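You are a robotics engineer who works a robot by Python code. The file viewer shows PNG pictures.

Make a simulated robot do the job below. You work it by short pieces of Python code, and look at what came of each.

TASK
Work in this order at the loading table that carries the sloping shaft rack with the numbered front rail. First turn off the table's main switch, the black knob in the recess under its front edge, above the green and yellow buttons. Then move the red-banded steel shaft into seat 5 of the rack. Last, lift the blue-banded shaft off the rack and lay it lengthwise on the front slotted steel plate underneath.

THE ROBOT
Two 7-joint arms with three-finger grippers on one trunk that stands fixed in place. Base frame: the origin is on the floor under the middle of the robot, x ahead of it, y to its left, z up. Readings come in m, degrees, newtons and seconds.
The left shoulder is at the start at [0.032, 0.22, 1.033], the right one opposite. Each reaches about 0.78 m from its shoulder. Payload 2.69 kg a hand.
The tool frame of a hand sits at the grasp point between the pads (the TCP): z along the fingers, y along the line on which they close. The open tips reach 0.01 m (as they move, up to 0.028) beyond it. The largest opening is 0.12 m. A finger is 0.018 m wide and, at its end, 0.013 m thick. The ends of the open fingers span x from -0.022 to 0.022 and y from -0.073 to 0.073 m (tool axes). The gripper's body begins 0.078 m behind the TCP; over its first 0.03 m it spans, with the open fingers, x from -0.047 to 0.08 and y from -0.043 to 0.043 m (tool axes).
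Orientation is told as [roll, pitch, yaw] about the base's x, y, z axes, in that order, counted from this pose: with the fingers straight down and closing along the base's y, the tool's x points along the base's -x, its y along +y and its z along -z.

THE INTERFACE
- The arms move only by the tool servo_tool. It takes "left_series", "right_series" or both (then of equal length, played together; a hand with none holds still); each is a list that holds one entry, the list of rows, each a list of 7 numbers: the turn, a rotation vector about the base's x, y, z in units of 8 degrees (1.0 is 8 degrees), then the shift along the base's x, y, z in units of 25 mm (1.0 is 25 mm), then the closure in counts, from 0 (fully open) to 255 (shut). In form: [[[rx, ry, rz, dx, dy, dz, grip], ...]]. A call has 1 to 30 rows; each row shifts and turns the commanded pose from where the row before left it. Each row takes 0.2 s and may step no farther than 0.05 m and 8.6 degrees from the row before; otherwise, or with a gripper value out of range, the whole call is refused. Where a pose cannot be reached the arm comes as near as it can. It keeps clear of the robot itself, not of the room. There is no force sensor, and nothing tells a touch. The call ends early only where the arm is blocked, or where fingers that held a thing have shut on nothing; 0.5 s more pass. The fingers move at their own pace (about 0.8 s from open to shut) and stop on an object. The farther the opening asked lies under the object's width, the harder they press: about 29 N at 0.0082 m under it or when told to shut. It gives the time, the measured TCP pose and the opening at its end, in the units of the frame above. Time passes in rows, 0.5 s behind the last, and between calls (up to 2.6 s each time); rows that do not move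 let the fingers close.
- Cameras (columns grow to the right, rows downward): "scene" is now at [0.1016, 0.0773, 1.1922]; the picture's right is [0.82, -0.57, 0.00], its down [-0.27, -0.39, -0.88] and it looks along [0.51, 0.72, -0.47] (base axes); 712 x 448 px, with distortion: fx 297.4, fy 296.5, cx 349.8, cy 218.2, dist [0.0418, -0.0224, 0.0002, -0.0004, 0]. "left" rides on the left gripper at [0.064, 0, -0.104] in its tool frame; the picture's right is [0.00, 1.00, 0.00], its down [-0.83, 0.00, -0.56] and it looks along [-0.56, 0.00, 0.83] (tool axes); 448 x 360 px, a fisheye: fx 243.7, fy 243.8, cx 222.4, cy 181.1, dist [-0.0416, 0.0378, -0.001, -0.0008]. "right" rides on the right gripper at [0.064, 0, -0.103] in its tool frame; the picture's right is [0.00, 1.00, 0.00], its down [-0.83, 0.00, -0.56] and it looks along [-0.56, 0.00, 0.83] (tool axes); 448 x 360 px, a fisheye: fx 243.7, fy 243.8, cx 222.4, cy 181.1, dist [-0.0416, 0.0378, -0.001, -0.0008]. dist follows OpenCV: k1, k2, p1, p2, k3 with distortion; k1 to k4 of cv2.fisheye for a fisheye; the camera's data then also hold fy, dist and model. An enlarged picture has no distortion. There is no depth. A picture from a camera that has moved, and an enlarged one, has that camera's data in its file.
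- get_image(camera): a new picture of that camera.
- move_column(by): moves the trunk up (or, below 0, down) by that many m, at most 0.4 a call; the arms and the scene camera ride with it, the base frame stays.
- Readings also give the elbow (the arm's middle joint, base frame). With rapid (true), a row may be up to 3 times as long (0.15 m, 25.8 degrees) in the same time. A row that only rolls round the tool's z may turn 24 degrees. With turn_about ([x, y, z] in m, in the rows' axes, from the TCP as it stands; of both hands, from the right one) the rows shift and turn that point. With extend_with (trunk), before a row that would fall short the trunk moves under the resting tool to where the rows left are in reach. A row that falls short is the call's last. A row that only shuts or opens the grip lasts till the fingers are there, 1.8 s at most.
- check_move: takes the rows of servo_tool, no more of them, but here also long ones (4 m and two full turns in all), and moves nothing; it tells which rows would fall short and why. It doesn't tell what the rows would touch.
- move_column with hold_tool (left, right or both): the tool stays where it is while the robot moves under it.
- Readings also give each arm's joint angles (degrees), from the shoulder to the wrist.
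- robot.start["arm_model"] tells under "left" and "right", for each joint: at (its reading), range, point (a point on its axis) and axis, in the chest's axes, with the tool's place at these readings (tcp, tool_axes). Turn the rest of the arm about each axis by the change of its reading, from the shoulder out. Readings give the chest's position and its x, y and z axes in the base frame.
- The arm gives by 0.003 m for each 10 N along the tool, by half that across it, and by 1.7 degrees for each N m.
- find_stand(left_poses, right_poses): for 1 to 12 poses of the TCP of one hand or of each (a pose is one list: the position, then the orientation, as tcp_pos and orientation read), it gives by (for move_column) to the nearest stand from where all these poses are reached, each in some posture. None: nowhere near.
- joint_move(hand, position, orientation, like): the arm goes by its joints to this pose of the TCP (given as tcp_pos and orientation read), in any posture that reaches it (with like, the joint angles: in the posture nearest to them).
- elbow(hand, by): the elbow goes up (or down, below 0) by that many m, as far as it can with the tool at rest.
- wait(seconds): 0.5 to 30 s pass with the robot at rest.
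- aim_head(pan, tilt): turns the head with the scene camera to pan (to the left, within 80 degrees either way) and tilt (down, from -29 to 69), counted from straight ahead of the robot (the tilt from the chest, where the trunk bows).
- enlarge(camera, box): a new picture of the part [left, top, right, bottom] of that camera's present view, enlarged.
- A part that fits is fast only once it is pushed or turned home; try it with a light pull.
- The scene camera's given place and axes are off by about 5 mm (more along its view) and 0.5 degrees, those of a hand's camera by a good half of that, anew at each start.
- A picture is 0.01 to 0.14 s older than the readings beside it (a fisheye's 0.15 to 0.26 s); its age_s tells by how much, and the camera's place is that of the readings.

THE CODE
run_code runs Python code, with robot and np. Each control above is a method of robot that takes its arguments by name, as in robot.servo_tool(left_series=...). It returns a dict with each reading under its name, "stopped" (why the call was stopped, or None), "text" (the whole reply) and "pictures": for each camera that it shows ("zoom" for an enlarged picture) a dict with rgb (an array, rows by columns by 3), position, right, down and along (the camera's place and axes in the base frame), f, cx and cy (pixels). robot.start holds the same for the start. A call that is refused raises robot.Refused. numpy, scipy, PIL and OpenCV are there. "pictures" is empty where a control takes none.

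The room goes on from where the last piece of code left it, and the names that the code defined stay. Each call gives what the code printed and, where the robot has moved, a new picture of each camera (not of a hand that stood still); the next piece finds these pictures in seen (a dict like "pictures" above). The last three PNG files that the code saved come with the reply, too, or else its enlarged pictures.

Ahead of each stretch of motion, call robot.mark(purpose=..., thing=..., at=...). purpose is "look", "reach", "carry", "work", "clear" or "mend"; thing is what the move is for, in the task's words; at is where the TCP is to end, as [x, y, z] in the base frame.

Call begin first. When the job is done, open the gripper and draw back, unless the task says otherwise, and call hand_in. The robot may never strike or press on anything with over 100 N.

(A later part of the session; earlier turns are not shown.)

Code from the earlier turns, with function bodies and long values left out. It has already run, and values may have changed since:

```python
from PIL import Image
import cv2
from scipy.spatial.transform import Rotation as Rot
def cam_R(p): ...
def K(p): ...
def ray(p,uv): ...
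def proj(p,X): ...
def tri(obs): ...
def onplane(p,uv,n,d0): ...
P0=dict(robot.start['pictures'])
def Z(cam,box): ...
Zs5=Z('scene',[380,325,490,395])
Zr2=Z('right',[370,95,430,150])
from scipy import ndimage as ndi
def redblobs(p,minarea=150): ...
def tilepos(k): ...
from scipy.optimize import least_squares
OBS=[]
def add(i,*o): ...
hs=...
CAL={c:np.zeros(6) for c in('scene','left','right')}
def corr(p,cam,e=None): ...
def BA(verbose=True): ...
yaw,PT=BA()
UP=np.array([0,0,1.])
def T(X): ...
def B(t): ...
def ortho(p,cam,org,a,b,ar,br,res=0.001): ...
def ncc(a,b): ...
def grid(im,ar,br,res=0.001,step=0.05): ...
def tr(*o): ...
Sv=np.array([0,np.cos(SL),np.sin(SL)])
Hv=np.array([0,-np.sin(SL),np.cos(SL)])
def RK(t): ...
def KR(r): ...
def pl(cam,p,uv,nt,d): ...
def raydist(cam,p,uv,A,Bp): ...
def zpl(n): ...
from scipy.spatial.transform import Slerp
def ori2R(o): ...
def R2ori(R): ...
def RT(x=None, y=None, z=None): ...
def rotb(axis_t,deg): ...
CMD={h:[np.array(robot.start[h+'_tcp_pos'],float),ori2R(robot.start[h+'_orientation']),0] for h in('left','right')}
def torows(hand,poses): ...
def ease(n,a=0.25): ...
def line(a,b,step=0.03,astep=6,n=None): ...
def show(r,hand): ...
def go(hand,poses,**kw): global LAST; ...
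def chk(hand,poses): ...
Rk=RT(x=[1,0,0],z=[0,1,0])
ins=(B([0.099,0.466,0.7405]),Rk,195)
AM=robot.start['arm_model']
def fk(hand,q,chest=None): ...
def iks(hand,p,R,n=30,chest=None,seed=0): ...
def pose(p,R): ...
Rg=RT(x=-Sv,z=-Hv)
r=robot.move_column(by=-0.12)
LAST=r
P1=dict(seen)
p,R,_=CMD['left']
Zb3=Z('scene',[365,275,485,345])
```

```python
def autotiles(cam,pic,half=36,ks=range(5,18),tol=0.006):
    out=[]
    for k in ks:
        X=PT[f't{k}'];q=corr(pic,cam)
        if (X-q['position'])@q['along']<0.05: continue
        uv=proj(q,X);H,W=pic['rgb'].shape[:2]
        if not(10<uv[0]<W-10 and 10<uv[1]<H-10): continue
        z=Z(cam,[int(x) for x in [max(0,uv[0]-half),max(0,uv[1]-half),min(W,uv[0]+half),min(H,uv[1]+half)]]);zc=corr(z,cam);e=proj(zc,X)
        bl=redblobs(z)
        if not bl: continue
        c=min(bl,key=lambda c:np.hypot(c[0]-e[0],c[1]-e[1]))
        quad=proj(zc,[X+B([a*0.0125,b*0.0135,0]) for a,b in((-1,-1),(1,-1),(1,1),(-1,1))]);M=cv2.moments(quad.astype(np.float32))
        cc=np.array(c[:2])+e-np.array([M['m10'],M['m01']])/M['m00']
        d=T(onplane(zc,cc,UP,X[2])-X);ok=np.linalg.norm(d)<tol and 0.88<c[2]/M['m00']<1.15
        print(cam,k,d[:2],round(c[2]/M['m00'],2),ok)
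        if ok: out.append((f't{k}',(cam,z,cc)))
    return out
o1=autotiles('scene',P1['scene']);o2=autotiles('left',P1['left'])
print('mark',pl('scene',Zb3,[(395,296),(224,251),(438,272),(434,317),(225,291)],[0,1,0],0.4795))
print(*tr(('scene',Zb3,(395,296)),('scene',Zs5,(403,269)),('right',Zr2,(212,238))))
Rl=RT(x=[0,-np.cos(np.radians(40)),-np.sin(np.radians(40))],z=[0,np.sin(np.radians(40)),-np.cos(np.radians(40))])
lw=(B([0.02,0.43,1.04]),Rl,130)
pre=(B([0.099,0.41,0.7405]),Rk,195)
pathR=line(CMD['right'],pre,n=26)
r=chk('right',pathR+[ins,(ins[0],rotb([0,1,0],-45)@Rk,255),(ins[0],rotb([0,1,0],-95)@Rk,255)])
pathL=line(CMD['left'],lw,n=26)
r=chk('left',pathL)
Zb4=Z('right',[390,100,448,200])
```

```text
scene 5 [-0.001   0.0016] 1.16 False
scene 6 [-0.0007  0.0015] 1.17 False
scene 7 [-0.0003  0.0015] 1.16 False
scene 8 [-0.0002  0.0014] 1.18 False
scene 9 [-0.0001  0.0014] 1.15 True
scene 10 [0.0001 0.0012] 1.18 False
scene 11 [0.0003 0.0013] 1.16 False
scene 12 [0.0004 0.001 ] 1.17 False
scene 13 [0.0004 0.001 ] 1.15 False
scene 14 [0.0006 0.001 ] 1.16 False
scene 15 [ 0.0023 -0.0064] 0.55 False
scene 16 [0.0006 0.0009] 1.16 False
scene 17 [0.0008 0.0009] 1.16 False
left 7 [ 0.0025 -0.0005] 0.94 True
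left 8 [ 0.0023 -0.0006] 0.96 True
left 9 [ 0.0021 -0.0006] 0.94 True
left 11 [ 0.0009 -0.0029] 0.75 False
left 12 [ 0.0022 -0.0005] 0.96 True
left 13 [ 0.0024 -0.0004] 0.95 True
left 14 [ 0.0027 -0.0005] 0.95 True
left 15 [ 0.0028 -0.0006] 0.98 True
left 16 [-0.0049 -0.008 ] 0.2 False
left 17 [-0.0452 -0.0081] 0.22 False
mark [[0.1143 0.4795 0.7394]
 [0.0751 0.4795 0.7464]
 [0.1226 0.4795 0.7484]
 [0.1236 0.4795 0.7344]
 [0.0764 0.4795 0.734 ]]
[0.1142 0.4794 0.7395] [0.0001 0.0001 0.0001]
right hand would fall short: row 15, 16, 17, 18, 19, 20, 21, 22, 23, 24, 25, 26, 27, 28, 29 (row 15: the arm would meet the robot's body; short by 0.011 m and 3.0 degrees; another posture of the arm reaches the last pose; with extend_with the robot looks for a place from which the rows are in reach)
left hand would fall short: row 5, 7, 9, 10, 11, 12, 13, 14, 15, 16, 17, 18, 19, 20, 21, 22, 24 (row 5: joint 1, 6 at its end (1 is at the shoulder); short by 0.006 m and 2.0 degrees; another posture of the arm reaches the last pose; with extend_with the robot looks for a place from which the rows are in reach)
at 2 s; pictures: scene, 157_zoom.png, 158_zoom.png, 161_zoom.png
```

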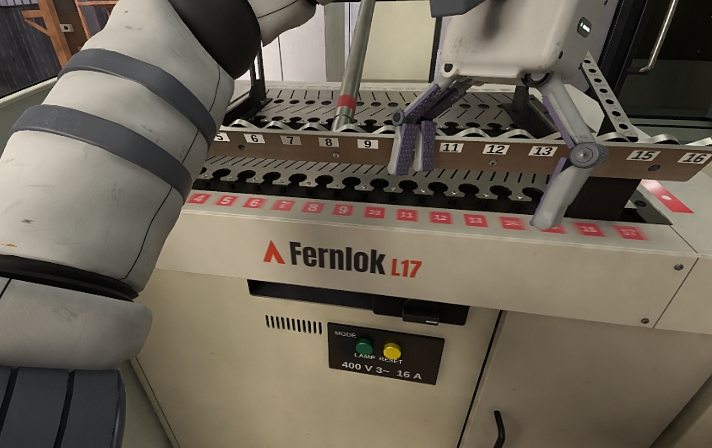

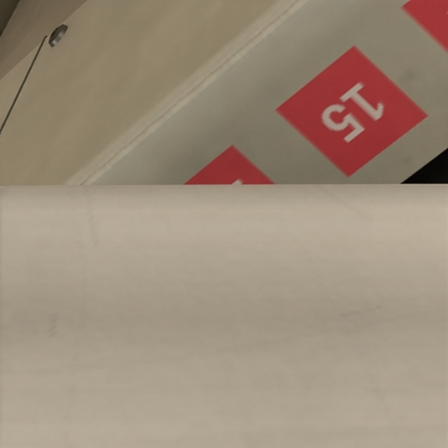

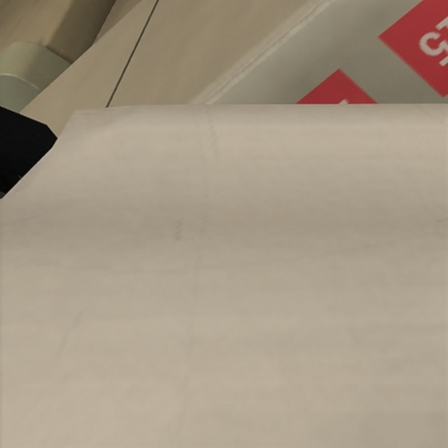

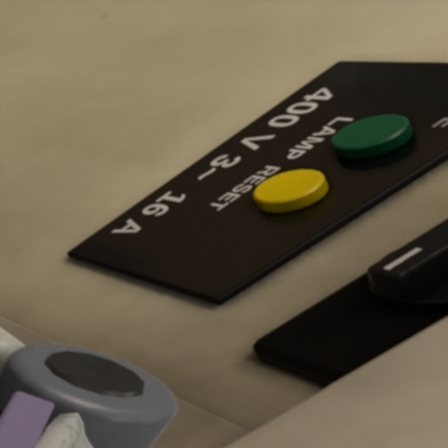

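```python
def ik(hand,p,R,q0,chest=None,w=1e-3,margin=3):
    rg=np.array(AM[hand]['range'])+[margin,-margin];q0=np.clip(q0,rg[:,0]+1e-3,rg[:,1]-1e-3)
    def f(q):
        a,b,_=fk(hand,q,chest);return np.r_[(a-p)*10,Rot.from_matrix(b@R.T).as_rotvec(),w*np.radians(q-q0)*10]
    s=least_squares(f,q0,bounds=rg.T);return s.x,np.linalg.norm(s.fun[:3])/10,np.degrees(np.linalg.norm(s.fun[3:6]))
for nm,P in(('pre',pre),('ins',ins)):
    print(nm)
    for q in sorted(iks('right',P[0],Rk,n=24),key=lambda q:q[0]): print(np.round(q),fk('right',q)[2][[3,5]].ravel())
q=np.array(LAST['right_joint angles'])
for i,P in enumerate(pathR):
    q,e,a=ik('right',P[0],P[1],q)
    if i%2==0: print(i+1,np.round(q),P[0],fk('right',q)[2][[3,5]].ravel(),round(e,4))
```

```text
pre
[ 27. -13. 123. 112. 156. -31. -80.] [ 0.0539 -0.1302  0.628   0.2038  0.0646  0.7404]
[ 45.  -5. 111. 112. -37.  42. 130.] [ 0.1347 -0.1707  0.627   0.2039  0.0646  0.7405]
[ 100.   -5.   69.  112.  -29.   78. -172.] [ 0.3266 -0.1711  0.79    0.2038  0.0646  0.7405]
[ 101.   -5.   69.  112.  -29.   78. -172.] [ 0.3268 -0.1708  0.7907  0.2038  0.0646  0.7405]
[ 102.   -5.   68.  112.  -28.   79. -170.] [ 0.3295 -0.1675  0.7987  0.2038  0.0646  0.7405]
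[ 104.   -6.   67.  112.  -27.   80. -168.] [ 0.3316 -0.1644  0.8058  0.2038  0.0646  0.7405]
[ 104.   -6.   67.  112.  -27.   80. -168.] [ 0.3319 -0.164   0.8068  0.2038  0.0646  0.7405]
[117. -13.  58. 112. 160. -86.  26.] [ 0.339  -0.1341  0.8643  0.2039  0.0646  0.7405]
ins
[ 31. -23. 128.  99. -20.  26.  94.] [ 0.0766 -0.0865  0.6465  0.2434  0.1043  0.7405]
[ 32. -23. 128.  99. -21.  26.  95.] [ 0.0783 -0.0877  0.646   0.2434  0.1043  0.7405]
[  99.   -9.   74.   99.  -28.   67. -172.] [ 0.3206 -0.1504  0.7874  0.2433  0.1044  0.7405]
[  99.   -9.   74.   99.  -28.   68. -172.] [ 0.321  -0.1501  0.7883  0.2433  0.1044  0.7405]
[  99.   -9.   74.   99.  -28.   68. -171.] [ 0.3212 -0.1499  0.7889  0.2433  0.1044  0.7405]
[104. -10.  70.  99. 155. -70.  13.] [ 0.3275 -0.1433  0.8088  0.2434  0.1043  0.7405]
[ 114.  -14.   62.   99.  -20.   74. -156.] [ 0.3337 -0.124   0.8535  0.2433  0.1044  0.7405]
[120. -18.  58.  99. 164. -77.  31.] [ 0.332  -0.1096  0.8799  0.2434  0.1043  0.7405]
1 [ 167.   45.   81.   91.  -49. -112.   53.] [ 0.3772 -0.2193  0.9616] [ 0.2264 -0.4059  1.0628  0.3992 -0.2316  1.1761] 0.005
3 [ 167.   42.   81.   93.  -51. -112.   53.] [ 0.3767 -0.2053  0.9546] [ 0.233  -0.3937  1.0695  0.3941 -0.2028  1.1729] 0.0017
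5 [ 167.   39.   83.  100.  -55. -108.   53.] [ 0.3755 -0.1774  0.9406] [ 0.2383 -0.3818  1.0759  0.3695 -0.161   1.1604] 0.0
7 [ 167.   35.   85.  111.  -62. -100.   55.] [ 0.3738 -0.136   0.9198] [ 0.2448 -0.3651  1.0839  0.3262 -0.1121  1.1337] 0.0
9 [167.  29.  86. 121. -72. -92.  58.] [ 0.372  -0.0907  0.897 ] [ 0.2546 -0.3367  1.0941  0.28   -0.0676  1.0961] 0.0
11 [167.  20.  85. 128. -84. -87.  64.] [ 0.3701 -0.0454  0.8743] [ 0.2654 -0.2961  1.1032  0.2386 -0.0323  1.0507] 0.0
13 [166.  10.  82. 133. -99. -85.  70.] [ 0.3683 -0.      0.8515] [ 0.2745 -0.2435  1.1067  0.2048 -0.0054  0.9993] 0.0
15 [ 165.   -2.   77.  135. -115.  -87.   75.] [0.3664 0.0453 0.8287] [ 0.2782 -0.1837  1.1005  0.1812  0.0143  0.9441] 0.0
17 [ 164.  -14.   69.  134. -131.  -89.   78.] [0.3646 0.0906 0.806 ] [ 0.2734 -0.1241  1.0845  0.1693  0.0289  0.8876] 0.0
19 [ 151.  -20.   63.  129. -152.  -98.   68.] [0.3628 0.136  0.7832] [ 0.3001 -0.0976  1.0246  0.1701  0.0408  0.8323] 0.0
21 [ 144.  -20.   61.  123. -161.  -92.   52.] [0.3611 0.1774 0.7624] [ 0.3134 -0.0979  0.9934  0.1823  0.0586  0.8162] 0.0034
23 [ 143.  -20.   63.  119. -161.  -83.   42.] [0.3599 0.2052 0.7484] [ 0.3152 -0.0976  0.9876  0.1937  0.0751  0.8188] 0.0064
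25 [ 142.  -20.   63.  116. -161.  -79.   36.] [0.3594 0.2192 0.7414] [ 0.3166 -0.0975  0.9829  0.2001  0.0837  0.8197] 0.0075
at 2 s; pictures: none, as the robot has not moved
```

```python
qa=np.array(LAST['right_joint angles']);qb,e,a=ik('right',pre[0],Rk,np.array([68,-3,95,112,-36,58,156.]));print(np.round(qb),e)
jp=[]
for t in ease(28,0.15):
    p,R,pts=fk('right',qa+(qb-qa)*t);jp.append((p,R,round(195*t)))
    if len(jp)%3==1: print(round(t,2),'tcp',T(p),'z',T(R[:,2]),'elbow',T(pts[3]),'wrist',T(pts[5]))
try: r=chk('right',jp+[ins,(ins[0],rotb([0,1,0],-95)@Rk,255)])
except Exception as ex: print(ex)
p,R,_=CMD['left']
for d,rot in (([0,-0.03,0],0),([0,-0.03,0],10),([-0.02,-0.03,0],0),([0.02,-0.03,0.0],0),([0,-0.03,-0.02],0),([0,0,0],0)):
    print(d,rot,end=' ');chk('left',line(CMD['left'],(p+B(d),Rot.from_euler('y',rot,degrees=True).as_matrix()@R,130),n=5))
```

```text
[ 68.   0.  94. 112. -39.  57. 156.] 3.198793146790928e-07
0.01 tcp [0.4222 0.1137 0.9589] z [-0.1207 -0.1124 -0.9863] elbow [ 0.4385 -0.1122  1.0758] wrist [0.4488 0.1385 1.1763]
0.08 tcp [0.3967 0.1733 0.9129] z [-0.2151 -0.0177 -0.9764] elbow [ 0.4487 -0.0837  1.0577] wrist [0.4441 0.1772 1.1282]
0.21 tcp [0.3328 0.2568 0.844 ] z [-0.4157  0.1352 -0.8994] elbow [ 0.4609 -0.0396  1.0169] wrist [0.4244 0.227  1.0423]
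0.33 tcp [0.253  0.3192 0.7955] z [-0.6219  0.2806 -0.7311] elbow [ 0.4647 -0.0024  0.9652] wrist [0.3901 0.2573 0.9567]
0.46 tcp [0.1744 0.363  0.773 ] z [-0.7654  0.4272 -0.4812] elbow [0.4581 0.0257 0.906 ] wrist [0.3431 0.2688 0.8791]
0.58 tcp [0.1139 0.3935 0.7718] z [-0.7859  0.5855 -0.1987] elbow [0.4399 0.0431 0.8435] wrist [0.2871 0.2644 0.8156]
0.71 tcp [0.082  0.414  0.7784] z [-0.6566  0.7534  0.0363] elbow [0.41   0.0495 0.7821] wrist [0.2267 0.2479 0.7705]
0.84 tcp [0.0789 0.4236 0.776 ] z [-0.4007  0.9055  0.1397] elbow [0.369  0.0452 0.7266] wrist [0.1672 0.224  0.7452]
0.95 tcp [0.0926 0.4176 0.7543] z [-0.1073  0.9918  0.0695] elbow [0.3219 0.0327 0.6831] wrist [0.1162 0.1989 0.739 ]
1.0 tcp [0.099  0.41   0.7405] z [-0.  1. -0.] elbow [0.3023 0.0262 0.6696] wrist [0.099  0.1896 0.7405]
every row is in reach
[0, -0.03, 0] 0 every row is in reach
[0, -0.03, 0] 10 left hand would fall short: row 2, 3, 5 (row 2: joint 1, 6 at its end (1 is at the shoulder); short by 0.008 m and 3.0 degrees; another posture of the arm reaches the last pose; with extend_with the robot looks for a place from which the rows are in reach)
[-0.02, -0.03, 0] 0 every row is in reach
[0.02, -0.03, 0.0] 0 every row is in reach
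[0, -0.03, -0.02] 0 every row is in reach
[0, 0, 0] 0 every row is in reach
at 2 s; pictures: scene
```

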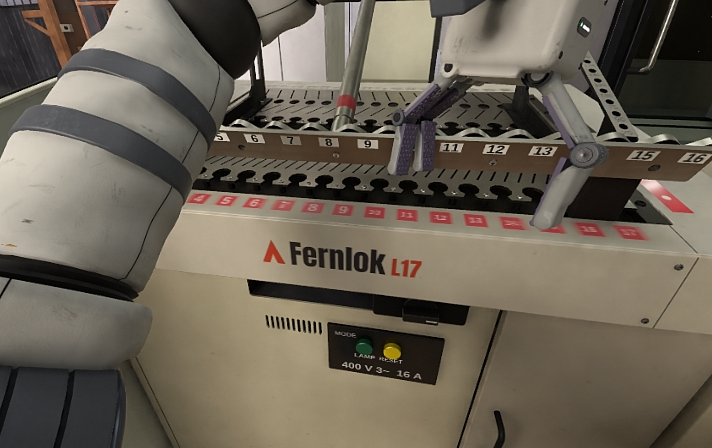

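```python
p,R,_=CMD['left'];lp=line(CMD['left'],(p+B([0,-0.03,0]),R,130),n=5);lp+= [lp[-1]]*(len(jp)-len(lp))
rl,rr=torows('left',lp),torows('right',jp)
c=robot.check_move(left_series=[rl],right_series=[rr]);print(c['text'])
if 'every row' in c['text']:
    robot.mark(purpose='reach',thing='main switch knob',at=[float(x) for x in pre[0]])
    r=robot.servo_tool(left_series=[rl],right_series=[rr]);LAST=r
    CMD['left']=list(lp[-1]);CMD['right']=list(jp[-1]);show(r,'left');show(r,'right');print(r['text'])
    Zk=Z('right',[140,60,310,210])
```

```text
every row is in reach
Traceback (most recent call last):
  File "code29", line 7, in <module>
    r=robot.servo_tool(left_series=[rl],right_series=[rr]);LAST=r
Refused: row 13 steps farther than a row can; nothing moved
at 2 s; pictures: scene
```

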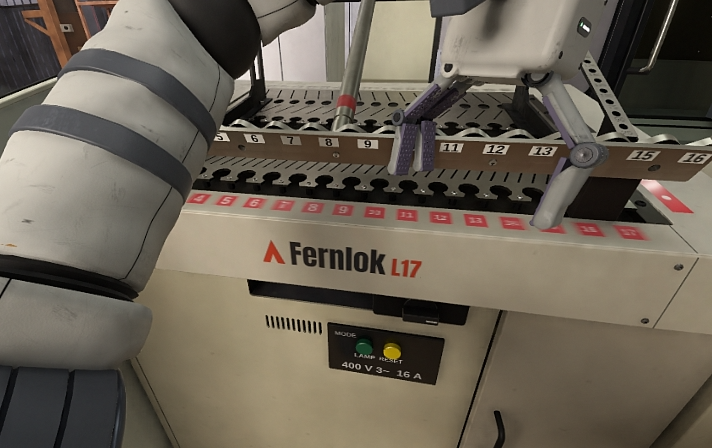

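```python
def resample(dense,step=0.04,astep=8.0,a=0.12,n=None):
    P=np.array([d[0] for d in dense]);Rs=Rot.from_matrix(np.array([d[1] for d in dense]));G=np.array([d[2] for d in dense],float)
    c=np.maximum(np.linalg.norm(np.diff(P,axis=0),axis=1)/step,np.degrees((Rs[1:]*Rs[:-1].inv()).magnitude())/astep)+1e-9
    S=np.r_[0,np.cumsum(c)];n=n or int(np.ceil(S[-1]/(1-a)));sl=Slerp(S,Rs);out=[]
    for t in np.clip(ease(n,a)*S[-1],0,S[-1]):
        out.append((np.array([np.interp(t,S,P[:,i]) for i in range(3)]),sl(t).as_matrix(),round(np.interp(t,S,G))))
    return out
def jpath(hand,qa,qb,start,end,m=120):
    pa,Ra,_=fk(hand,qa);pb,Rb,_=fk(hand,qb);out=[]
    ra=Rot.from_matrix(start[1]@Ra.T).as_rotvec();rb=Rot.from_matrix(end[1]@Rb.T).as_rotvec()
    for t in np.linspace(0,1,m):
        p,R,_=fk(hand,qa+(qb-qa)*t)
        R=Rot.from_matrix(Rot.from_rotvec(ra*(1-t)+rb*t).as_matrix()@R).as_matrix()
        out.append((p+(start[0]-pa)*(1-t)+(end[0]-pb)*t,R,start[2]+(end[2]-start[2])*min(1,1.4*t)))
    return out
jp=resample(jpath('right',qa,qb,CMD['right'],pre),0.045,8.3,0.1);print(len(jp))
lp=line(CMD['left'],(p+B([0,-0.03,0]),R,130),n=5);lp+= [lp[-1]]*(len(jp)-len(lp))
rl,rr=torows('left',lp),torows('right',jp)
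c=robot.check_move(left_series=[rl],right_series=[rr]);print(c['text'])
if 'every row' in c['text']:
    r=robot.servo_tool(left_series=[rl],right_series=[rr]);LAST=r
    CMD['left']=list(lp[-1]);CMD['right']=list(jp[-1]);show(r,'left');show(r,'right');print(r['text'])
    Zk=Z('right',[140,60,310,210])
```

```text
31
Traceback (most recent call last):
  File "code30", line 20, in <module>
    c=robot.check_move(left_series=[rl],right_series=[rr]);print(c['text'])
Refused: the rows must be a list of 1 to 30 entries
at 2 s; pictures: none, as the robot has not moved
```

```python
jp=resample(jpath('right',qa,qb,CMD['right'],pre),0.045,8.3,0.07,n=30)
lp=line(CMD['left'],(p+B([0,-0.03,0]),R,130),n=5);lp+= [lp[-1]]*(len(jp)-len(lp))
rl,rr=torows('left',lp),torows('right',jp)
print(np.linalg.norm(np.array(rr)[:,:3],axis=1).max()*8,np.linalg.norm(np.array(rr)[:,3:6],axis=1).max()*.025)
c=robot.check_move(left_series=[rl],right_series=[rr]);print(c['text'])
if 'every row' in c['text']:
    r=robot.servo_tool(left_series=[rl],right_series=[rr]);LAST=r
    CMD['left']=list(lp[-1]);CMD['right']=list(jp[-1]);show(r,'left');show(r,'right');print(r['text'])
    Zk=Z('right',[140,60,310,210])
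```

```text
8.136032672063637 0.04409535038801318
every row is in reach
stopped: None t 8.6
tcp table [0.1132 0.3952 0.9589] cmd [0.1125 0.3915 0.9635] rot err (table axes) [-0.9034 -0.4897 -0.2152] width 0.0594
joints [169.7, 40.3, 77.2, 91.5, -43.7, -113.6, 56.6] elbow [-0.1121  0.4354  1.0808] chest [0.0465, 0.0001, 0.9178]
stopped: None t 8.6
tcp table [0.0986 0.4142 0.739 ] cmd [0.099  0.41   0.7405] rot err (table axes) [-0.0003 -0.1    -0.364 ] width 0.0297
joints [41.8, -6.1, 112.9, 112.1, -36.1, 39.9, 126.2] elbow [ 0.1988 -0.0302  0.6244] chest [0.0465, 0.0001, 0.9178]
time: 8.6
left_tcp_pos: [0.3589, 0.2004, 0.9589]
left_orientation: [-0.2, 10.8, 0.4]
left_width: 0.0594
left_joint angles: [169.7, 40.3, 77.2, 91.5, -43.7, -113.6, 56.6]
left_elbow: [0.2275, 0.3878, 1.0808]
right_tcp_pos: [0.3619, 0.2242, 0.739]
right_orientation: [-90.0, 0.1, 134.8]
right_width: 0.0297
right_joint angles: [41.8, -6.1, 112.9, 112.1, -36.1, 39.9, 126.2]
right_elbow: [0.1197, -0.1616, 0.6244]
left joints allow a turn about the tool's z of: [230.0, -110.0]
right joints allow a turn about the tool's z of: [0.0, -260.0]
trunk travel left (down, up): [-0.277, 0.161]
chest position: [0.0465, 0.0001, 0.9178]
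chest axes: [[0.8459, 0.0, -0.5333], [0.0, 1.0, -0.0001], [0.5333, 0.0001, 0.8459]]
head pan, tilt: [55.1, 28.0]
at 9 s; pictures: scene, right, left, 176_zoom.png
```

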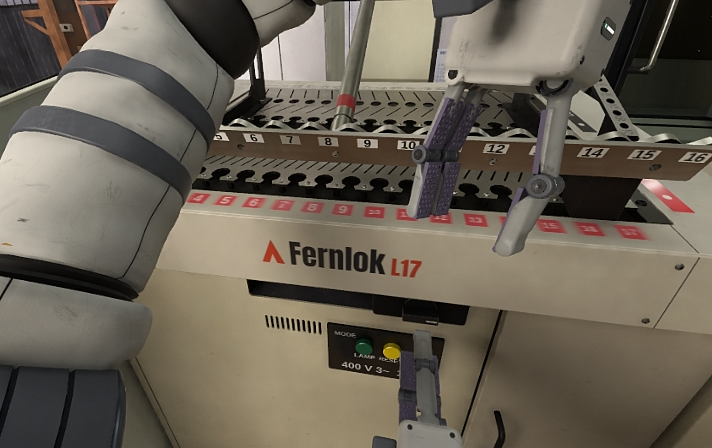

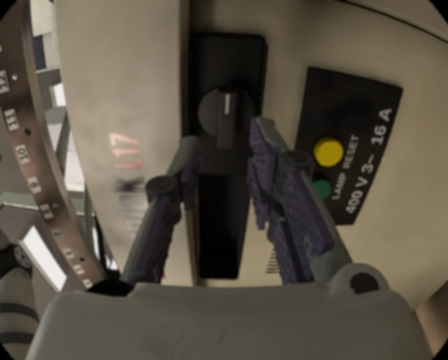

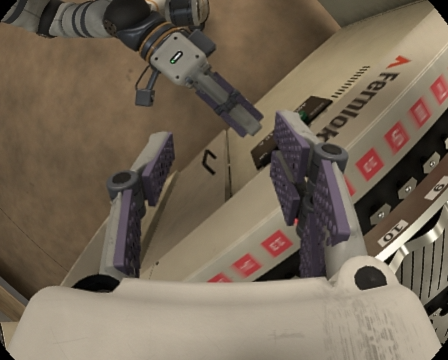

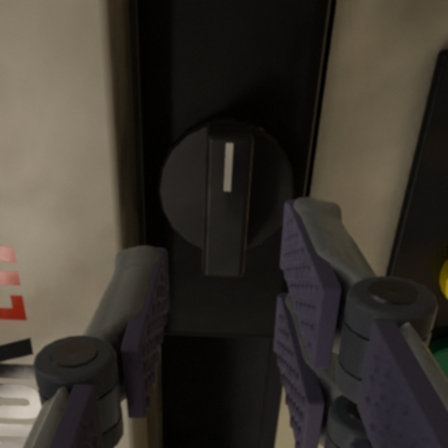

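```python
P2=dict(seen)
Zk2=Z('right',[150,25,305,180])
Image.fromarray(Zk2['rgb']).point(lambda v:min(255,255*(v/110)**0.6)).resize((896,896)).rotate(-90).save('k1.png')
print('mark',*tr(('scene',Zb3,(395,296)),('scene',Zs5,(403,269)),('right',Zk,(228.5,167))))
print('bar',pl('right',Zk,[(228.5,167),(209,139),(250,139),(243,276),(204,276)],[0,1,0],0.4795))
print('disc',pl('right',Zk,[(160,186),(294,186),(228,118)],[0,1,0],0.498))
print('fascia edge',pl('right',Zk,[(108,100),(114,200)],[0,1,0],0.4825))
q=corr(Zk,'right');g=robot.get_image(camera='right');print(g['text'])
p=np.array(LAST['right_tcp_pos']);R=ori2R(LAST['right_orientation'])
for nm,uv,x in(('single tip inner',(167,249),0.009),('single tip outer',(117,252),0.009),('double inner',(285,203),0.022),('double outer',(338,206),0.022)):
    X=onplane(q,uv,R[:,0],R[:,0]@p+x);print(nm,(X-p)@R)
```

```text
mark [0.1169 0.484  0.7354] [0.0018 0.0021 0.0039]
bar [[0.1218 0.4795 0.7371]
 [0.13   0.4795 0.7431]
 [0.1301 0.4795 0.7308]
 [0.085  0.4795 0.7313]
 [0.0849 0.4795 0.7447]]
disc [[0.1102 0.498  0.7602]
 [0.1106 0.498  0.7137]
 [0.1325 0.498  0.7371]]
fascia edge [[0.14   0.4825 0.7728]
 [0.1102 0.4825 0.7738]]
taken
single tip inner [ 0.009  -0.0153  0.0346]
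single tip outer [ 0.009  -0.0287  0.0324]
double inner [0.022  0.0162 0.035 ]
double outer [0.022  0.0298 0.0329]
at 9 s; pictures: k1.png
```

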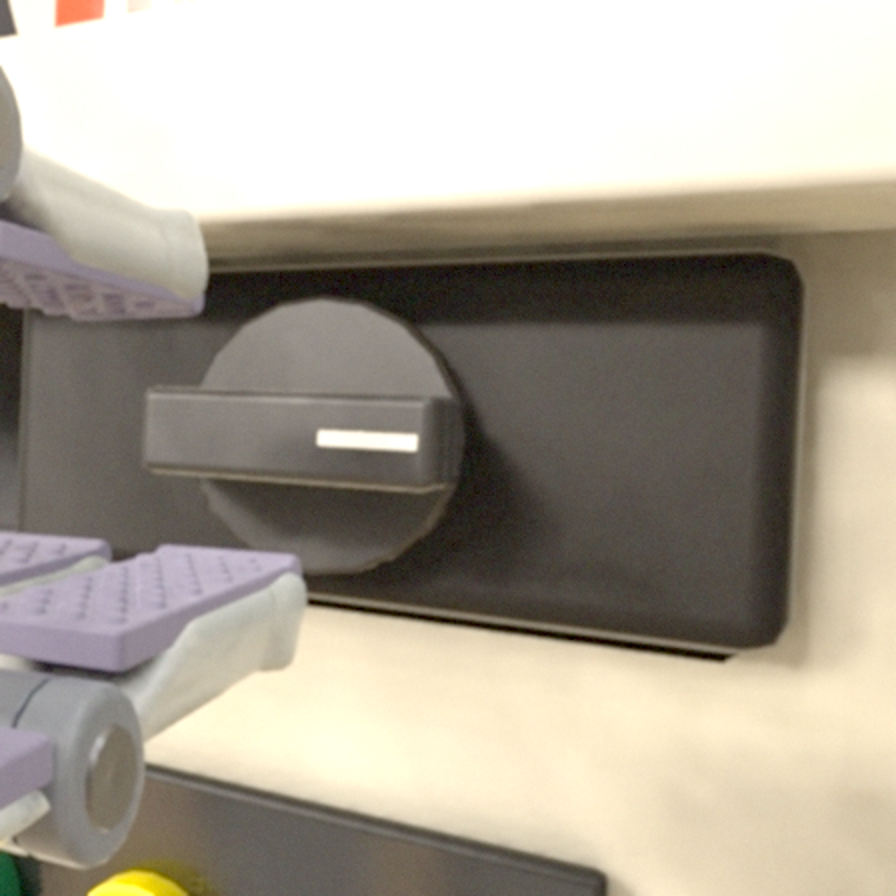

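```python
MOUNT={}
for h in('left','right'):
    p=np.array(robot.start[h+'_tcp_pos']);R=ori2R(robot.start[h+'_orientation'])
    print(h,(P0[h]['position']-p)@R,(R.T@cam_R(P0[h])).T.ravel())
def toolpose(pic,hand):
    Rc=np.array([[0,1,0],[-0.8312,0,-0.556],[-0.556,0,0.8312]]).T
    R=Rot.from_matrix(cam_R(pic)@Rc.T).as_matrix();return pic['position']-R@np.array([0.0635,0,-0.1037]),R
for pic in (P2['right'],Zk,Zk2,g['pictures']['right']):
    p,R=toolpose(pic,'right');print(T(p),R2ori(R))
print(LAST['pictures'].keys())
print('bar now',pl('right',Zk2,[(220,264),(196,375),(199,232),(245,232),(234,376)],[0,1,0],0.4795))
Zk3=Z('right',[280,50,420,240]);Zk4=Z('scene',[320,290,470,420]);Zk5=Z('left',[190,60,340,180])
```

```text
left [ 0.0631  0.0001 -0.1035] [-0.006   1.     -0.0019 -0.8314 -0.0061 -0.5556 -0.5557 -0.0017  0.8314]
right [ 0.063  -0.0018 -0.1044] [ 0.0052  1.      0.0019 -0.8309  0.0055 -0.5564 -0.5564  0.0012  0.831 ]
[0.101  0.4131 0.7405] [-89.8923   0.3353 134.7304]
[0.101  0.4131 0.7405] [-89.8923   0.3353 134.7304]
[0.101  0.4131 0.7405] [-89.8923   0.3353 134.7304]
[0.101  0.4131 0.7405] [-89.8923   0.3353 134.7304]
dict_keys([])
bar now [[0.1218 0.4795 0.7371]
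 [0.085  0.4795 0.7444]
 [0.131  0.4795 0.7435]
 [0.1311 0.4795 0.73  ]
 [0.0848 0.4795 0.7316]]
at 9 s; pictures: 180_zoom.png, 181_zoom.png, 182_zoom.png
```

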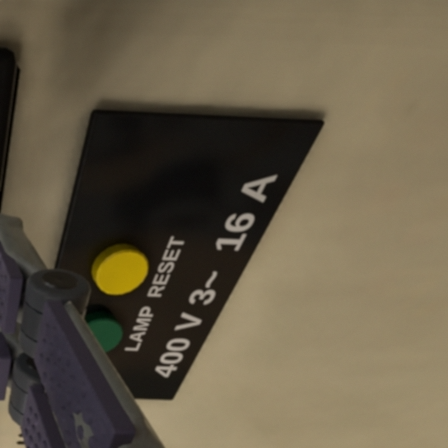

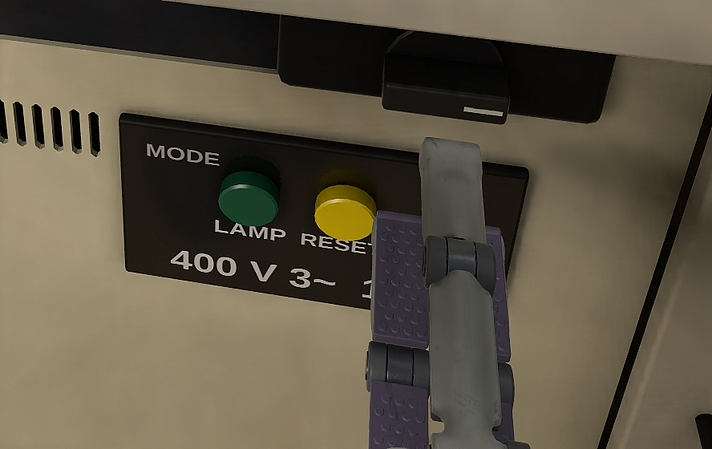

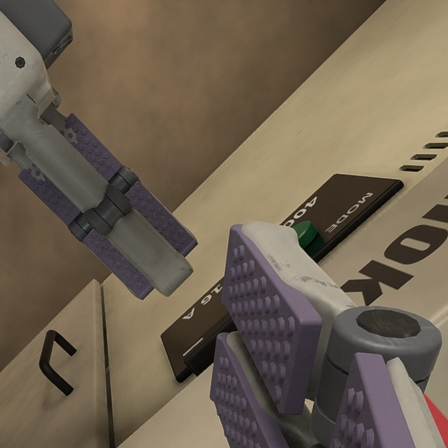

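```python
add('mark',('scene',Zb3,(395,296)),('right',Zk,(228.5,167)),('left',Zk5,(193,347)))
add('yellow',('right',Zk3,(119,274)),('scene',Zk4,(344,216)))
add('green',('scene',Zk4,(248,202)))
add('pTR',('right',Zk3,(92,110)),('scene',Zk4,(529,173)),('left',Zk5,(180,382)))
add('pBR',('right',Zk3,(323,121)),('left',Zk5,(160,334)))
add('pBL',('right',Zk3,(173,399)),('scene',Zk4,(126,271)),('left',Zk5,(337,174)))
add('pTL',('scene',Zk4,(119,120)),('left',Zk5,(402,181)))
add('ftipR',('scene',Zk4,(478,144)),('left',Zk5,(165,294)),('right',Zk,(121,251)))
add('ftipL',('scene',Zk4,(423,138)),('left',Zk5,(192,268)))
add('dtipR',('scene',Zk4,(500,228)),('left',Zk5,(144,299)),('right',Zk,(285,203)))
add('dtipL',('scene',Zk4,(377,211)),('left',Zk5,(198,243)))
def BA2(extra=None):
    ids=sorted(set(o[3] for o in OBS));ix={k:i for i,k in enumerate(ids)}
    cams=['scene','left','right']
    views=sorted(set((o[0],)+tuple(np.round(o[1]['position'],4)) for o in OBS));vi=np.array([views.index((o[0],)+tuple(np.round(o[1]['position'],4))) for o in OBS]);nv=len(views)
    X0=np.array([tri([(corr(o[1],o[0]),o[2]) for o in OBS if o[3]==k])[0] for k in ids])
    ci=np.array([cams.index(o[0]) for o in OBS]);pi=np.array([ix[o[3]] for o in OBS])
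    Rn=np.array([cam_R(o[1]) for o in OBS]);Pn_=np.array([o[1]['position'] for o in OBS])
    dc=np.array([ray(o[1],o[2])@cam_R(o[1]) for o in OBS])
    sig=np.array([max(1.0/o[1]['f'],0.0008)*(1 if o[3][0] in 'th' else 2) for o in OBS])
    pri=np.r_[[np.radians(.4)]*3,.004,.004,.007,[np.radians(.25)]*3,.0025,.0025,.004,[np.radians(.25)]*3,.0025,.0025,.004]
    pv=np.concatenate([np.r_[[np.radians(.12)]*3,[.001]*3] for v in views])
    k0=19+6*nv
    def f(x):
        e=x[:18].reshape(3,6)[ci]+x[19:k0].reshape(nv,6)[vi];yaw=x[18];X=x[k0:].reshape(-1,3)
        dR=Rot.from_rotvec(e[:,:3]).as_matrix()
        d=np.einsum('nij,njk,nk->ni',Rn,dR,dc);P=Pn_+np.einsum('nij,nj->ni',Rn,e[:,3:])
        v=X[pi]-P;v/=np.linalg.norm(v,axis=1,keepdims=True)
        r=[((v-d)/sig[:,None]).ravel(),x[:18]/pri,x[19:k0]/pv]
        n=np.array([np.cos(yaw),np.sin(yaw),0]);u=np.array([n[1],-n[0],0])
        T_=np.array([X[ix[f't{k}']] for k in range(5,18)])
        r+=[(T_[:,2]-T_[:,2].mean())/.0002,(T_@n-(T_@n).mean())/.0002,np.diff(T_@u,2)/.0003]
        ks=np.array(list(hs));Hh=np.array([X[ix[f'h{k}']] for k in ks]);A=np.c_[ks,np.ones(len(ks))]
        r+=[(Hh@u-(Hh@u).mean())/.0005,(Hh-A@np.linalg.lstsq(A,Hh,rcond=None)[0]).ravel()/.0002]
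        Pp=np.array([X[ix[k]] for k in('pTL','pTR','pBR','pBL')])
        r+=[(Pp@n-(Pp@n).mean())/.001,np.array([Pp[0,2]-Pp[1,2],Pp[2,2]-Pp[3,2],(Pp[0]-Pp[3])@u,(Pp[1]-Pp[2])@u])/.001]
        if extra: r+=[extra(lambda k:X[ix[k]])]
        return np.concatenate(r)
    x0=np.r_[np.concatenate([CAL[c] for c in cams]),np.radians(45),np.zeros(6*nv),X0.ravel()]
    sol=least_squares(f,x0,loss='soft_l1',f_scale=2,x_scale=0.001)
    for i,c in enumerate(cams): CAL[c]=sol.x[6*i:6*i+6];print(c,np.degrees(CAL[c][:3]),CAL[c][3:])
    global VE
    VE={v:sol.x[19:k0].reshape(nv,6)[i] for i,v in enumerate(views)}
    print('yaw',np.degrees(sol.x[18]))
    rr=np.linalg.norm(sol.fun[:3*len(OBS)].reshape(-1,3),axis=1)
    print('rms',np.sqrt((rr**2).mean()),[(o[3],o[0],round(x,1)) for o,x in zip(OBS,rr) if x>2.5])
    return sol.x[18],{k:sol.x[k0:].reshape(-1,3)[i] for k,i in ix.items()}
PT_old=dict(PT);CAL_old={k:v.copy() for k,v in CAL.items()}
pk=(np.array(LAST['right_tcp_pos'])+toolpose(Zk,'right')[0])/2;Rkk=ori2R(LAST['right_orientation'])
ex1=lambda X:(((X('dtipR')+X('dtipL'))/2-pk)@Rkk-np.array([0,0.015,0.0275]))/0.0015
yaw2,PT=BA2(ex1)
for k in('mark','yellow','t5','t8','t17','h25','h425','ftipR','ftipL','dtipR','dtipL'): print(k,T(PT[k]),T(PT[k]-PT_old[k]) if k in PT_old else (PT[k]-pk)@Rkk)
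for v,e in VE.items(): print(v[0],np.degrees(e[:3]),e[3:])
```

```text
scene [-0.0423  0.2751 -0.0711] [ 0.004  -0.0001  0.0121]
left [-0.1817  0.0645 -0.0671] [-0.0019  0.0024  0.0019]
right [ 0.049   0.1583 -0.3203] [-0.0015 -0.0004 -0.0021]
yaw 45.248891261719585
rms 0.5265803412614254 []
mark [0.1177 0.4802 0.738 ] [ 0.0039  0.001  -0.0008]
yellow [0.0683 0.5042 0.638 ] [ 0.002  -0.001   0.0016]
t5 [-0.1712  0.5089  0.883 ] [ 0.0026 -0.0005 -0.0003]
t8 [-0.0501  0.5091  0.883 ] [ 0.0023 -0.0004 -0.0003]
t17 [0.3124 0.5096 0.883 ] [ 0.0023  0.0002 -0.0003]
h25 [0.2862 0.5462 0.9901] [ 0.0018 -0.0002  0.    ]
h425 [0.2856 0.861  1.1502] [ 0.0013 -0.0015 -0.0005]
ftipR [0.1078 0.4394 0.7661] [ 0.0079 -0.0264  0.0258]
ftipL [0.0892 0.4387 0.7664] [-0.0106 -0.0266  0.025 ]
dtipR [0.1206 0.4411 0.725 ] [0.0206 0.0148 0.0276]
dtipL [0.0775 0.441  0.7238] [-0.0225  0.016   0.0272]
left [-0.0196  0.0182 -0.0234] [ 0.0003 -0.0001  0.0002]
left [-0.0199 -0.0034  0.0079] [-0.0006  0.0004 -0.0001]
right [0.0394 0.0042 0.0206] [-0.0001 -0.0002 -0.0003]
right [-0.0279  0.0308 -0.088 ] [-0.0001  0.0001  0.0001]
scene [-0.0144 -0.0215  0.0044] [ 0.0001  0.0002 -0.0001]
scene [-0.0303  0.047  -0.0077] [ 0.0004  0.0002 -0.0002]
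scene [ 0.0413 -0.0012 -0.0031] [-0.0003 -0.0004  0.0005]
at 9 s; pictures: none, as the robot has not moved
```

```python
CMD['right']=[B([0.0988,0.4136,0.7395]),rotb([0,0,1],-0.4)@Rk,195]
kn=(B([0.103,0.4655,0.7388]),Rk,205)
robot.mark(purpose='reach',thing='main switch knob',at=[float(x) for x in kn[0]])
r=go('right',line(CMD['right'],kn,n=6))
Zk6=Z('right',[160,80,290,210]);Zk7=Z('scene',[365,275,485,355])
```

```text
stopped: None t 10.2
tcp table [0.1048 0.4634 0.7383] cmd [0.103  0.4655 0.7388] rot err (table axes) [-0.1   -0.     0.036] width 0.0245
joints [51.9, -10.4, 112.7, 100.1, -35.0, 38.5, 134.0] elbow [0.22   0.0172 0.6425] chest [0.0466, 0.0, 0.9175]
at 10 s; pictures: scene, right, 184_zoom.png, 185_zoom.png
```

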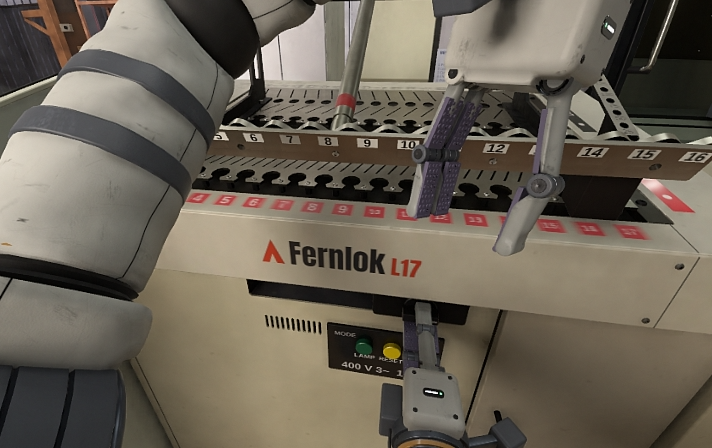

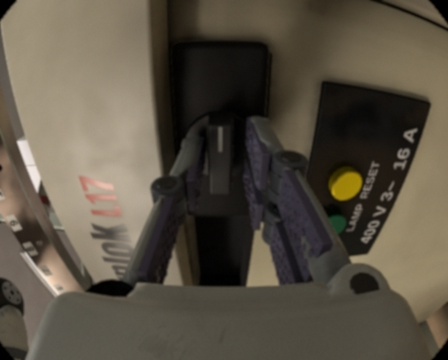

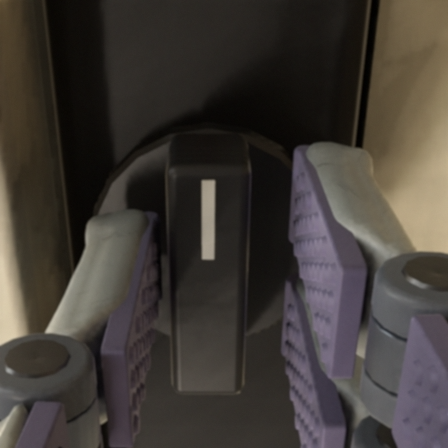

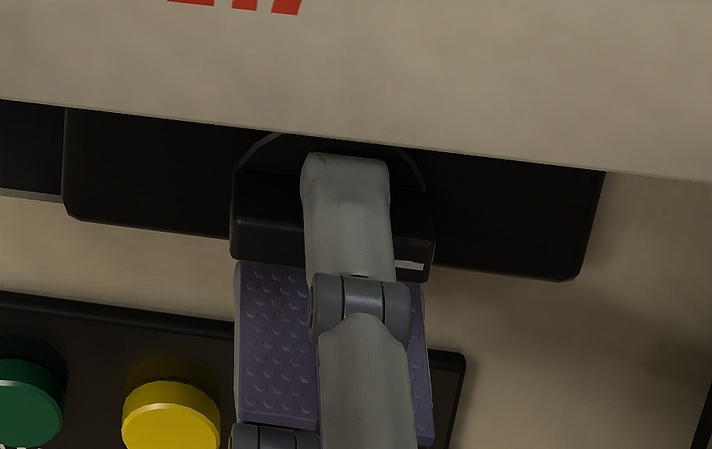

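```python
a=tr(('scene',Zk7,(386,161)),('right',Zk6,(90,215)));print('finger tip R outer',*a)
print('finger tip L outer',pl('scene',Zk7,(306,153),[0,0,1],a[0][2]))
b=tr(('scene',Zk7,(423,267)),('right',Zk6,(208.5,180)));print('mark right end',*b)
print('bar',pl('right',Zk6,[(168,170),(250,170),(244,394),(174,394)],[0,1,0],b[0][1]))
print('bar scene',pl('scene',Zk7,[(229,222),(436,241)],[0,1,0],b[0][1]))
print('bar root',*tr(('scene',Zk7,(427,193)),('right',Zk6,(174,136))))
print('pads',pl('right',Zk6,(157,214),[1,0,0],a[0][0]+0.001),pl('right',Zk6,(294,149),[1,0,0],a[0][0]+0.0135))
```

```text
finger tip R outer [0.1129 0.4886 0.7632] [0.0003 0.0003]
finger tip L outer [0.0938 0.4878 0.7632]
mark right end [0.1237 0.478  0.7413] [0.0005 0.0005]
bar [[0.1258 0.478  0.7482]
 [0.126  0.478  0.7348]
 [0.0802 0.478  0.7343]
 [0.0801 0.478  0.7481]]
bar scene [[0.0769 0.478  0.7474]
 [0.1252 0.478  0.7498]]
bar root [0.1252 0.496  0.7477] [0.0004 0.0004]
pads [0.1139 0.4877 0.7509] [0.1264 0.4872 0.7268]
at 10 s; pictures: none, as the robot has not moved
```

```python
pk2=kn[0]+B([-0.0007,0.0045,0.0024])
robot.mark(purpose='work',thing='main switch knob',at=[float(x) for x in pk2])
r=go('right',[(pk2,Rk,205),(pk2,Rk,245)])
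r=go('right',[(pk2,rotb([0,1,0],-a)@Rk,245) for a in (3,7,11,15)])
Zk8=Z('right',[160,80,290,210]);Zk9=Z('scene',[365,275,485,355])
```

```text
stopped: None t 11.2
tcp table [0.1058 0.4691 0.7419] cmd [0.1023 0.47   0.7412] rot err (table axes) [-0.2    -0.0001  0.036 ] width 0.0145
joints [52.8, -11.1, 113.0, 99.3, -34.3, 38.7, 133.8] elbow [0.2215 0.0238 0.6481] chest [0.0466, 0.0, 0.9175]
stopped: None t 12.3
tcp table [0.1056 0.4691 0.7423] cmd [0.1023 0.47   0.7412] rot err (table axes) [-0.1919  0.7004 -0.3146] width 0.0145
joints [57.2, -9.5, 109.3, 99.1, -36.0, 41.6, 126.4] elbow [0.2365 0.0296 0.6515] chest [0.0467, -0.0002, 0.9175]
at 12 s; pictures: scene, right, 189_zoom.png, 190_zoom.png
```

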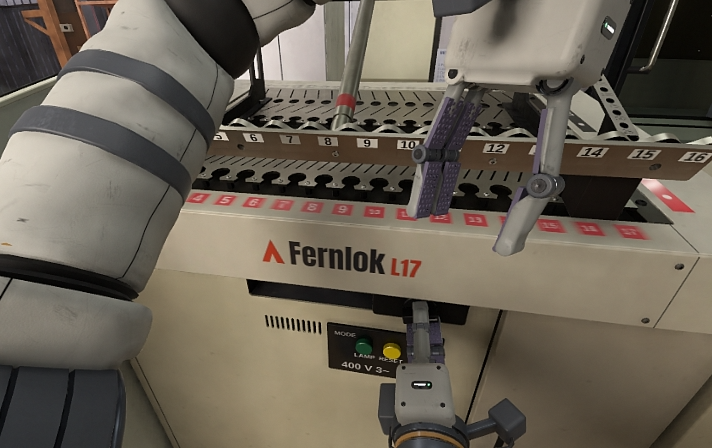

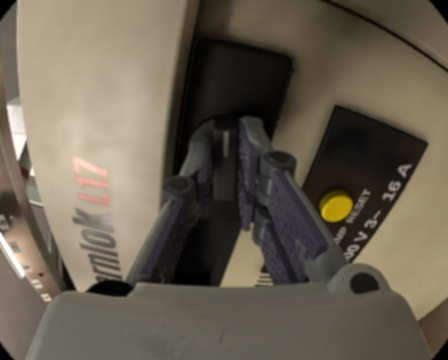

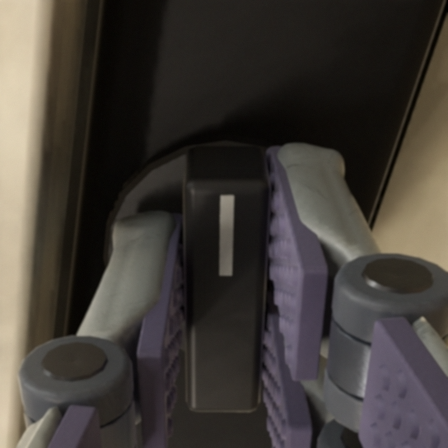

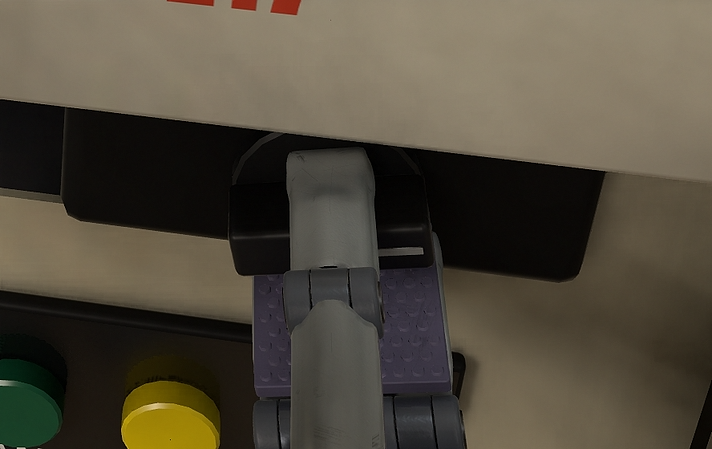

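```python
ps=[(pk2,rotb([0,1,0],-a)@Rk,245) for a in (21,29,37,45,53,61,69,77,83,88,91)]
r=go('right',ps)
Zk8=Z('right',[160,80,290,210]);Zk9=Z('scene',[365,275,485,355])
```

```text
stopped: None t 14.9
tcp table [0.1019 0.4692 0.7432] cmd [0.1023 0.47   0.7412] rot err (table axes) [ 0.3003  0.7332 -0.2614] width 0.0145
joints [82.2, -5.8, 88.6, 99.0, -34.1, 57.8, 80.0] elbow [0.3162 0.0827 0.7211] chest [0.0466, 0.0, 0.9175]
at 15 s; pictures: scene, right, 193_zoom.png, 194_zoom.png
```

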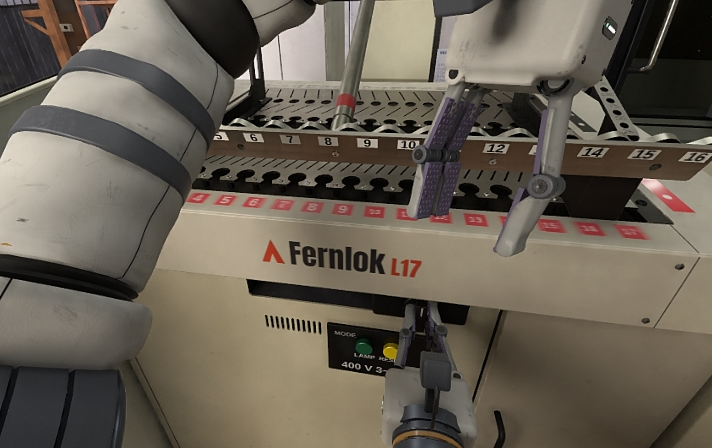

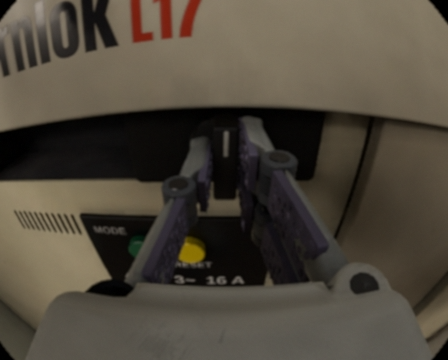

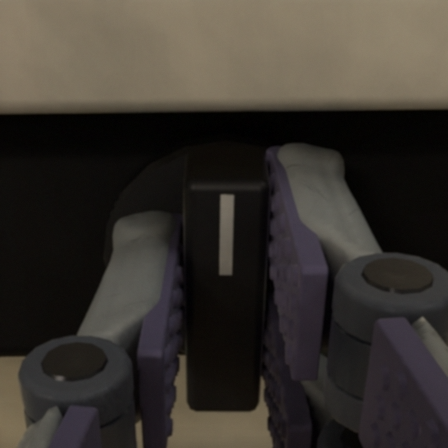

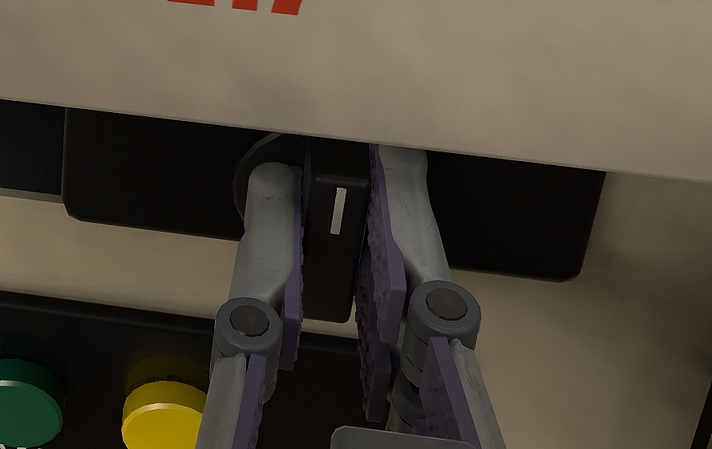

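```python
r=go('right',[(pk2,rotb([0,1,0],-a)@Rk,245) for a in (92.5,94)])
Zk10=Z('right',[160,80,290,210]);Zk11=Z('scene',[365,275,485,355])
def markangle(z,cam):
    im=z['rgb'].astype(float).mean(2);c=proj(corr(z,cam),B([0.1025,0.478,0.756]))
    lab,n=ndi.label(im>70);best=None
    for i in range(1,n+1):
        ys,xs=np.nonzero(lab==i)
        if 150<len(ys)<3000:
            d=np.hypot(xs.mean()-c[0],ys.mean()-c[1])
            if best is None or d<best[0]: best=(d,xs,ys)
    X=pl(cam,z,np.c_[best[1],best[2]],[0,1,0],0.478)[:,[0,2]];m=X.mean(0);v=np.linalg.svd(X-m,full_matrices=False)[2][0];v*=np.sign(v[1])
    return m,np.degrees(np.arctan2(v[1],v[0]))
for z,c in((Zk8,'right'),(Zk10,'right'),(Zk9,'scene'),(Zk11,'scene')): print(c,markangle(z,c))
```

```text
stopped: None t 15.6
tcp table [0.1022 0.4691 0.743 ] cmd [0.1023 0.47   0.7412] rot err (table axes) [ 0.173  1.907 -0.058] width 0.0159
joints [82.9, -5.6, 88.1, 99.2, -33.8, 57.9, 78.7] elbow [0.319  0.0831 0.7226] chest [0.0466, 0.0, 0.9174]
right (array([0.1035, 0.7562]), np.float64(90.48620084883478))
right (array([0.1034, 0.7553]), np.float64(91.80946260966894))
scene (array([0.1017, 0.7556]), np.float64(90.02716104215888))
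scene (array([0.1017, 0.7556]), np.float64(89.96722782800812))
at 16 s; pictures: scene, right, 197_zoom.png, 198_zoom.png
```

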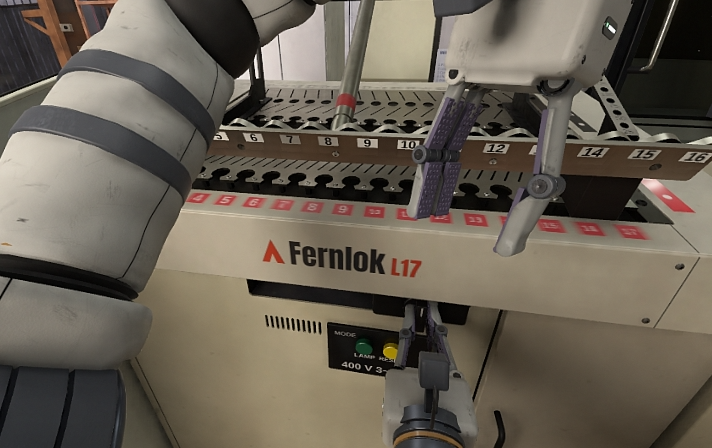

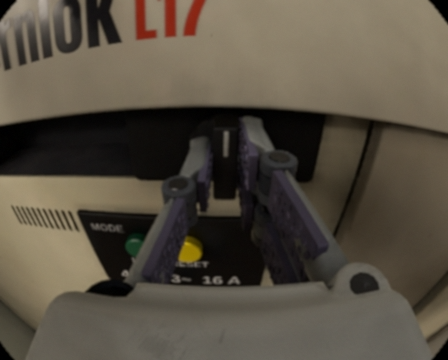

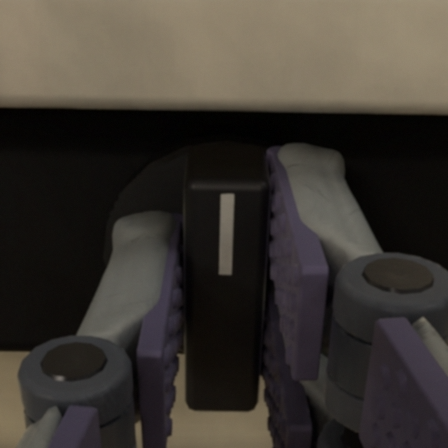

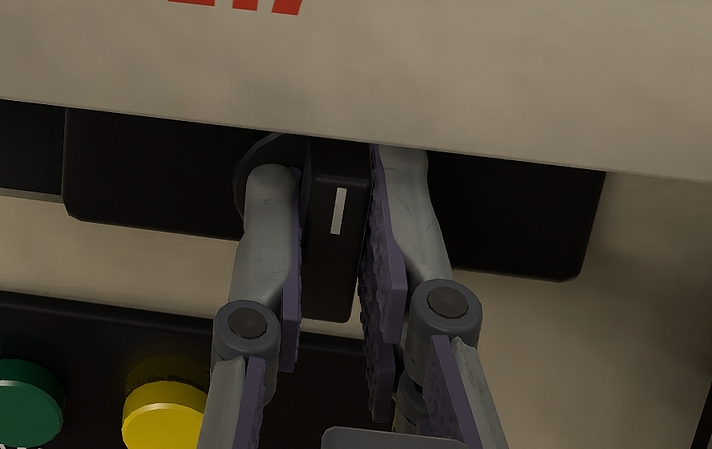

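```python
from scipy.interpolate import CubicSpline,PchipInterpolator
def dense(wps,m=30,smooth=6):
    out=[]
    for a,b in zip(wps[:-1],wps[1:]):
        rv=Rot.from_matrix(b[1]@a[1].T).as_rotvec()
        for t in np.arange(m)/m: out.append((a[0]+(b[0]-a[0])*t,Rot.from_rotvec(rv*t).as_matrix()@a[1],a[2]+(b[2]-a[2])*t))
    out.append(tuple(wps[-1]))
    if not smooth: return out
    res=[]
    for i in range(len(out)):
        k=min(smooth,i,len(out)-1-i);w=out[i-k:i+k+1]
        res.append((np.mean([x[0] for x in w],0),Rot.from_matrix(np.array([x[1] for x in w])).mean().as_matrix(),out[i][2]))
    return res
R90=rotb([0,1,0],-90)@Rk
park=(B([0.26,0.35,0.745]),R90,120)
robot.mark(purpose='clear',thing='main switch knob',at=[float(x) for x in park[0]])
ps=[(pk2,CMD['right'][1],195)]+resample(dense([(pk2,CMD['right'][1],195),(pk2+B([0,-0.055,0]),R90,195),park],smooth=12),0.03,6,0.2)
c=chk('right',ps)
if 'every row' in c['text']: r=go('right',ps)
Zk12=Z('scene',[365,275,485,355]);print(markangle(Zk12,'scene'))
```

```text
every row is in reach
stopped: None t 18.6
tcp table [0.2615 0.347  0.7444] cmd [0.26  0.35  0.745] rot err (table axes) [-0.2    0.001  0.036] width 0.0618
joints [84.9, 35.2, 90.1, 128.6, -35.0, 47.6, 86.9] elbow [ 0.4486 -0.0675  0.7516] chest [0.0466, 0.0, 0.9174]
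(array([0.1018, 0.7555]), np.float64(89.81398241509224))
at 19 s; pictures: scene, right, 202_zoom.png
```

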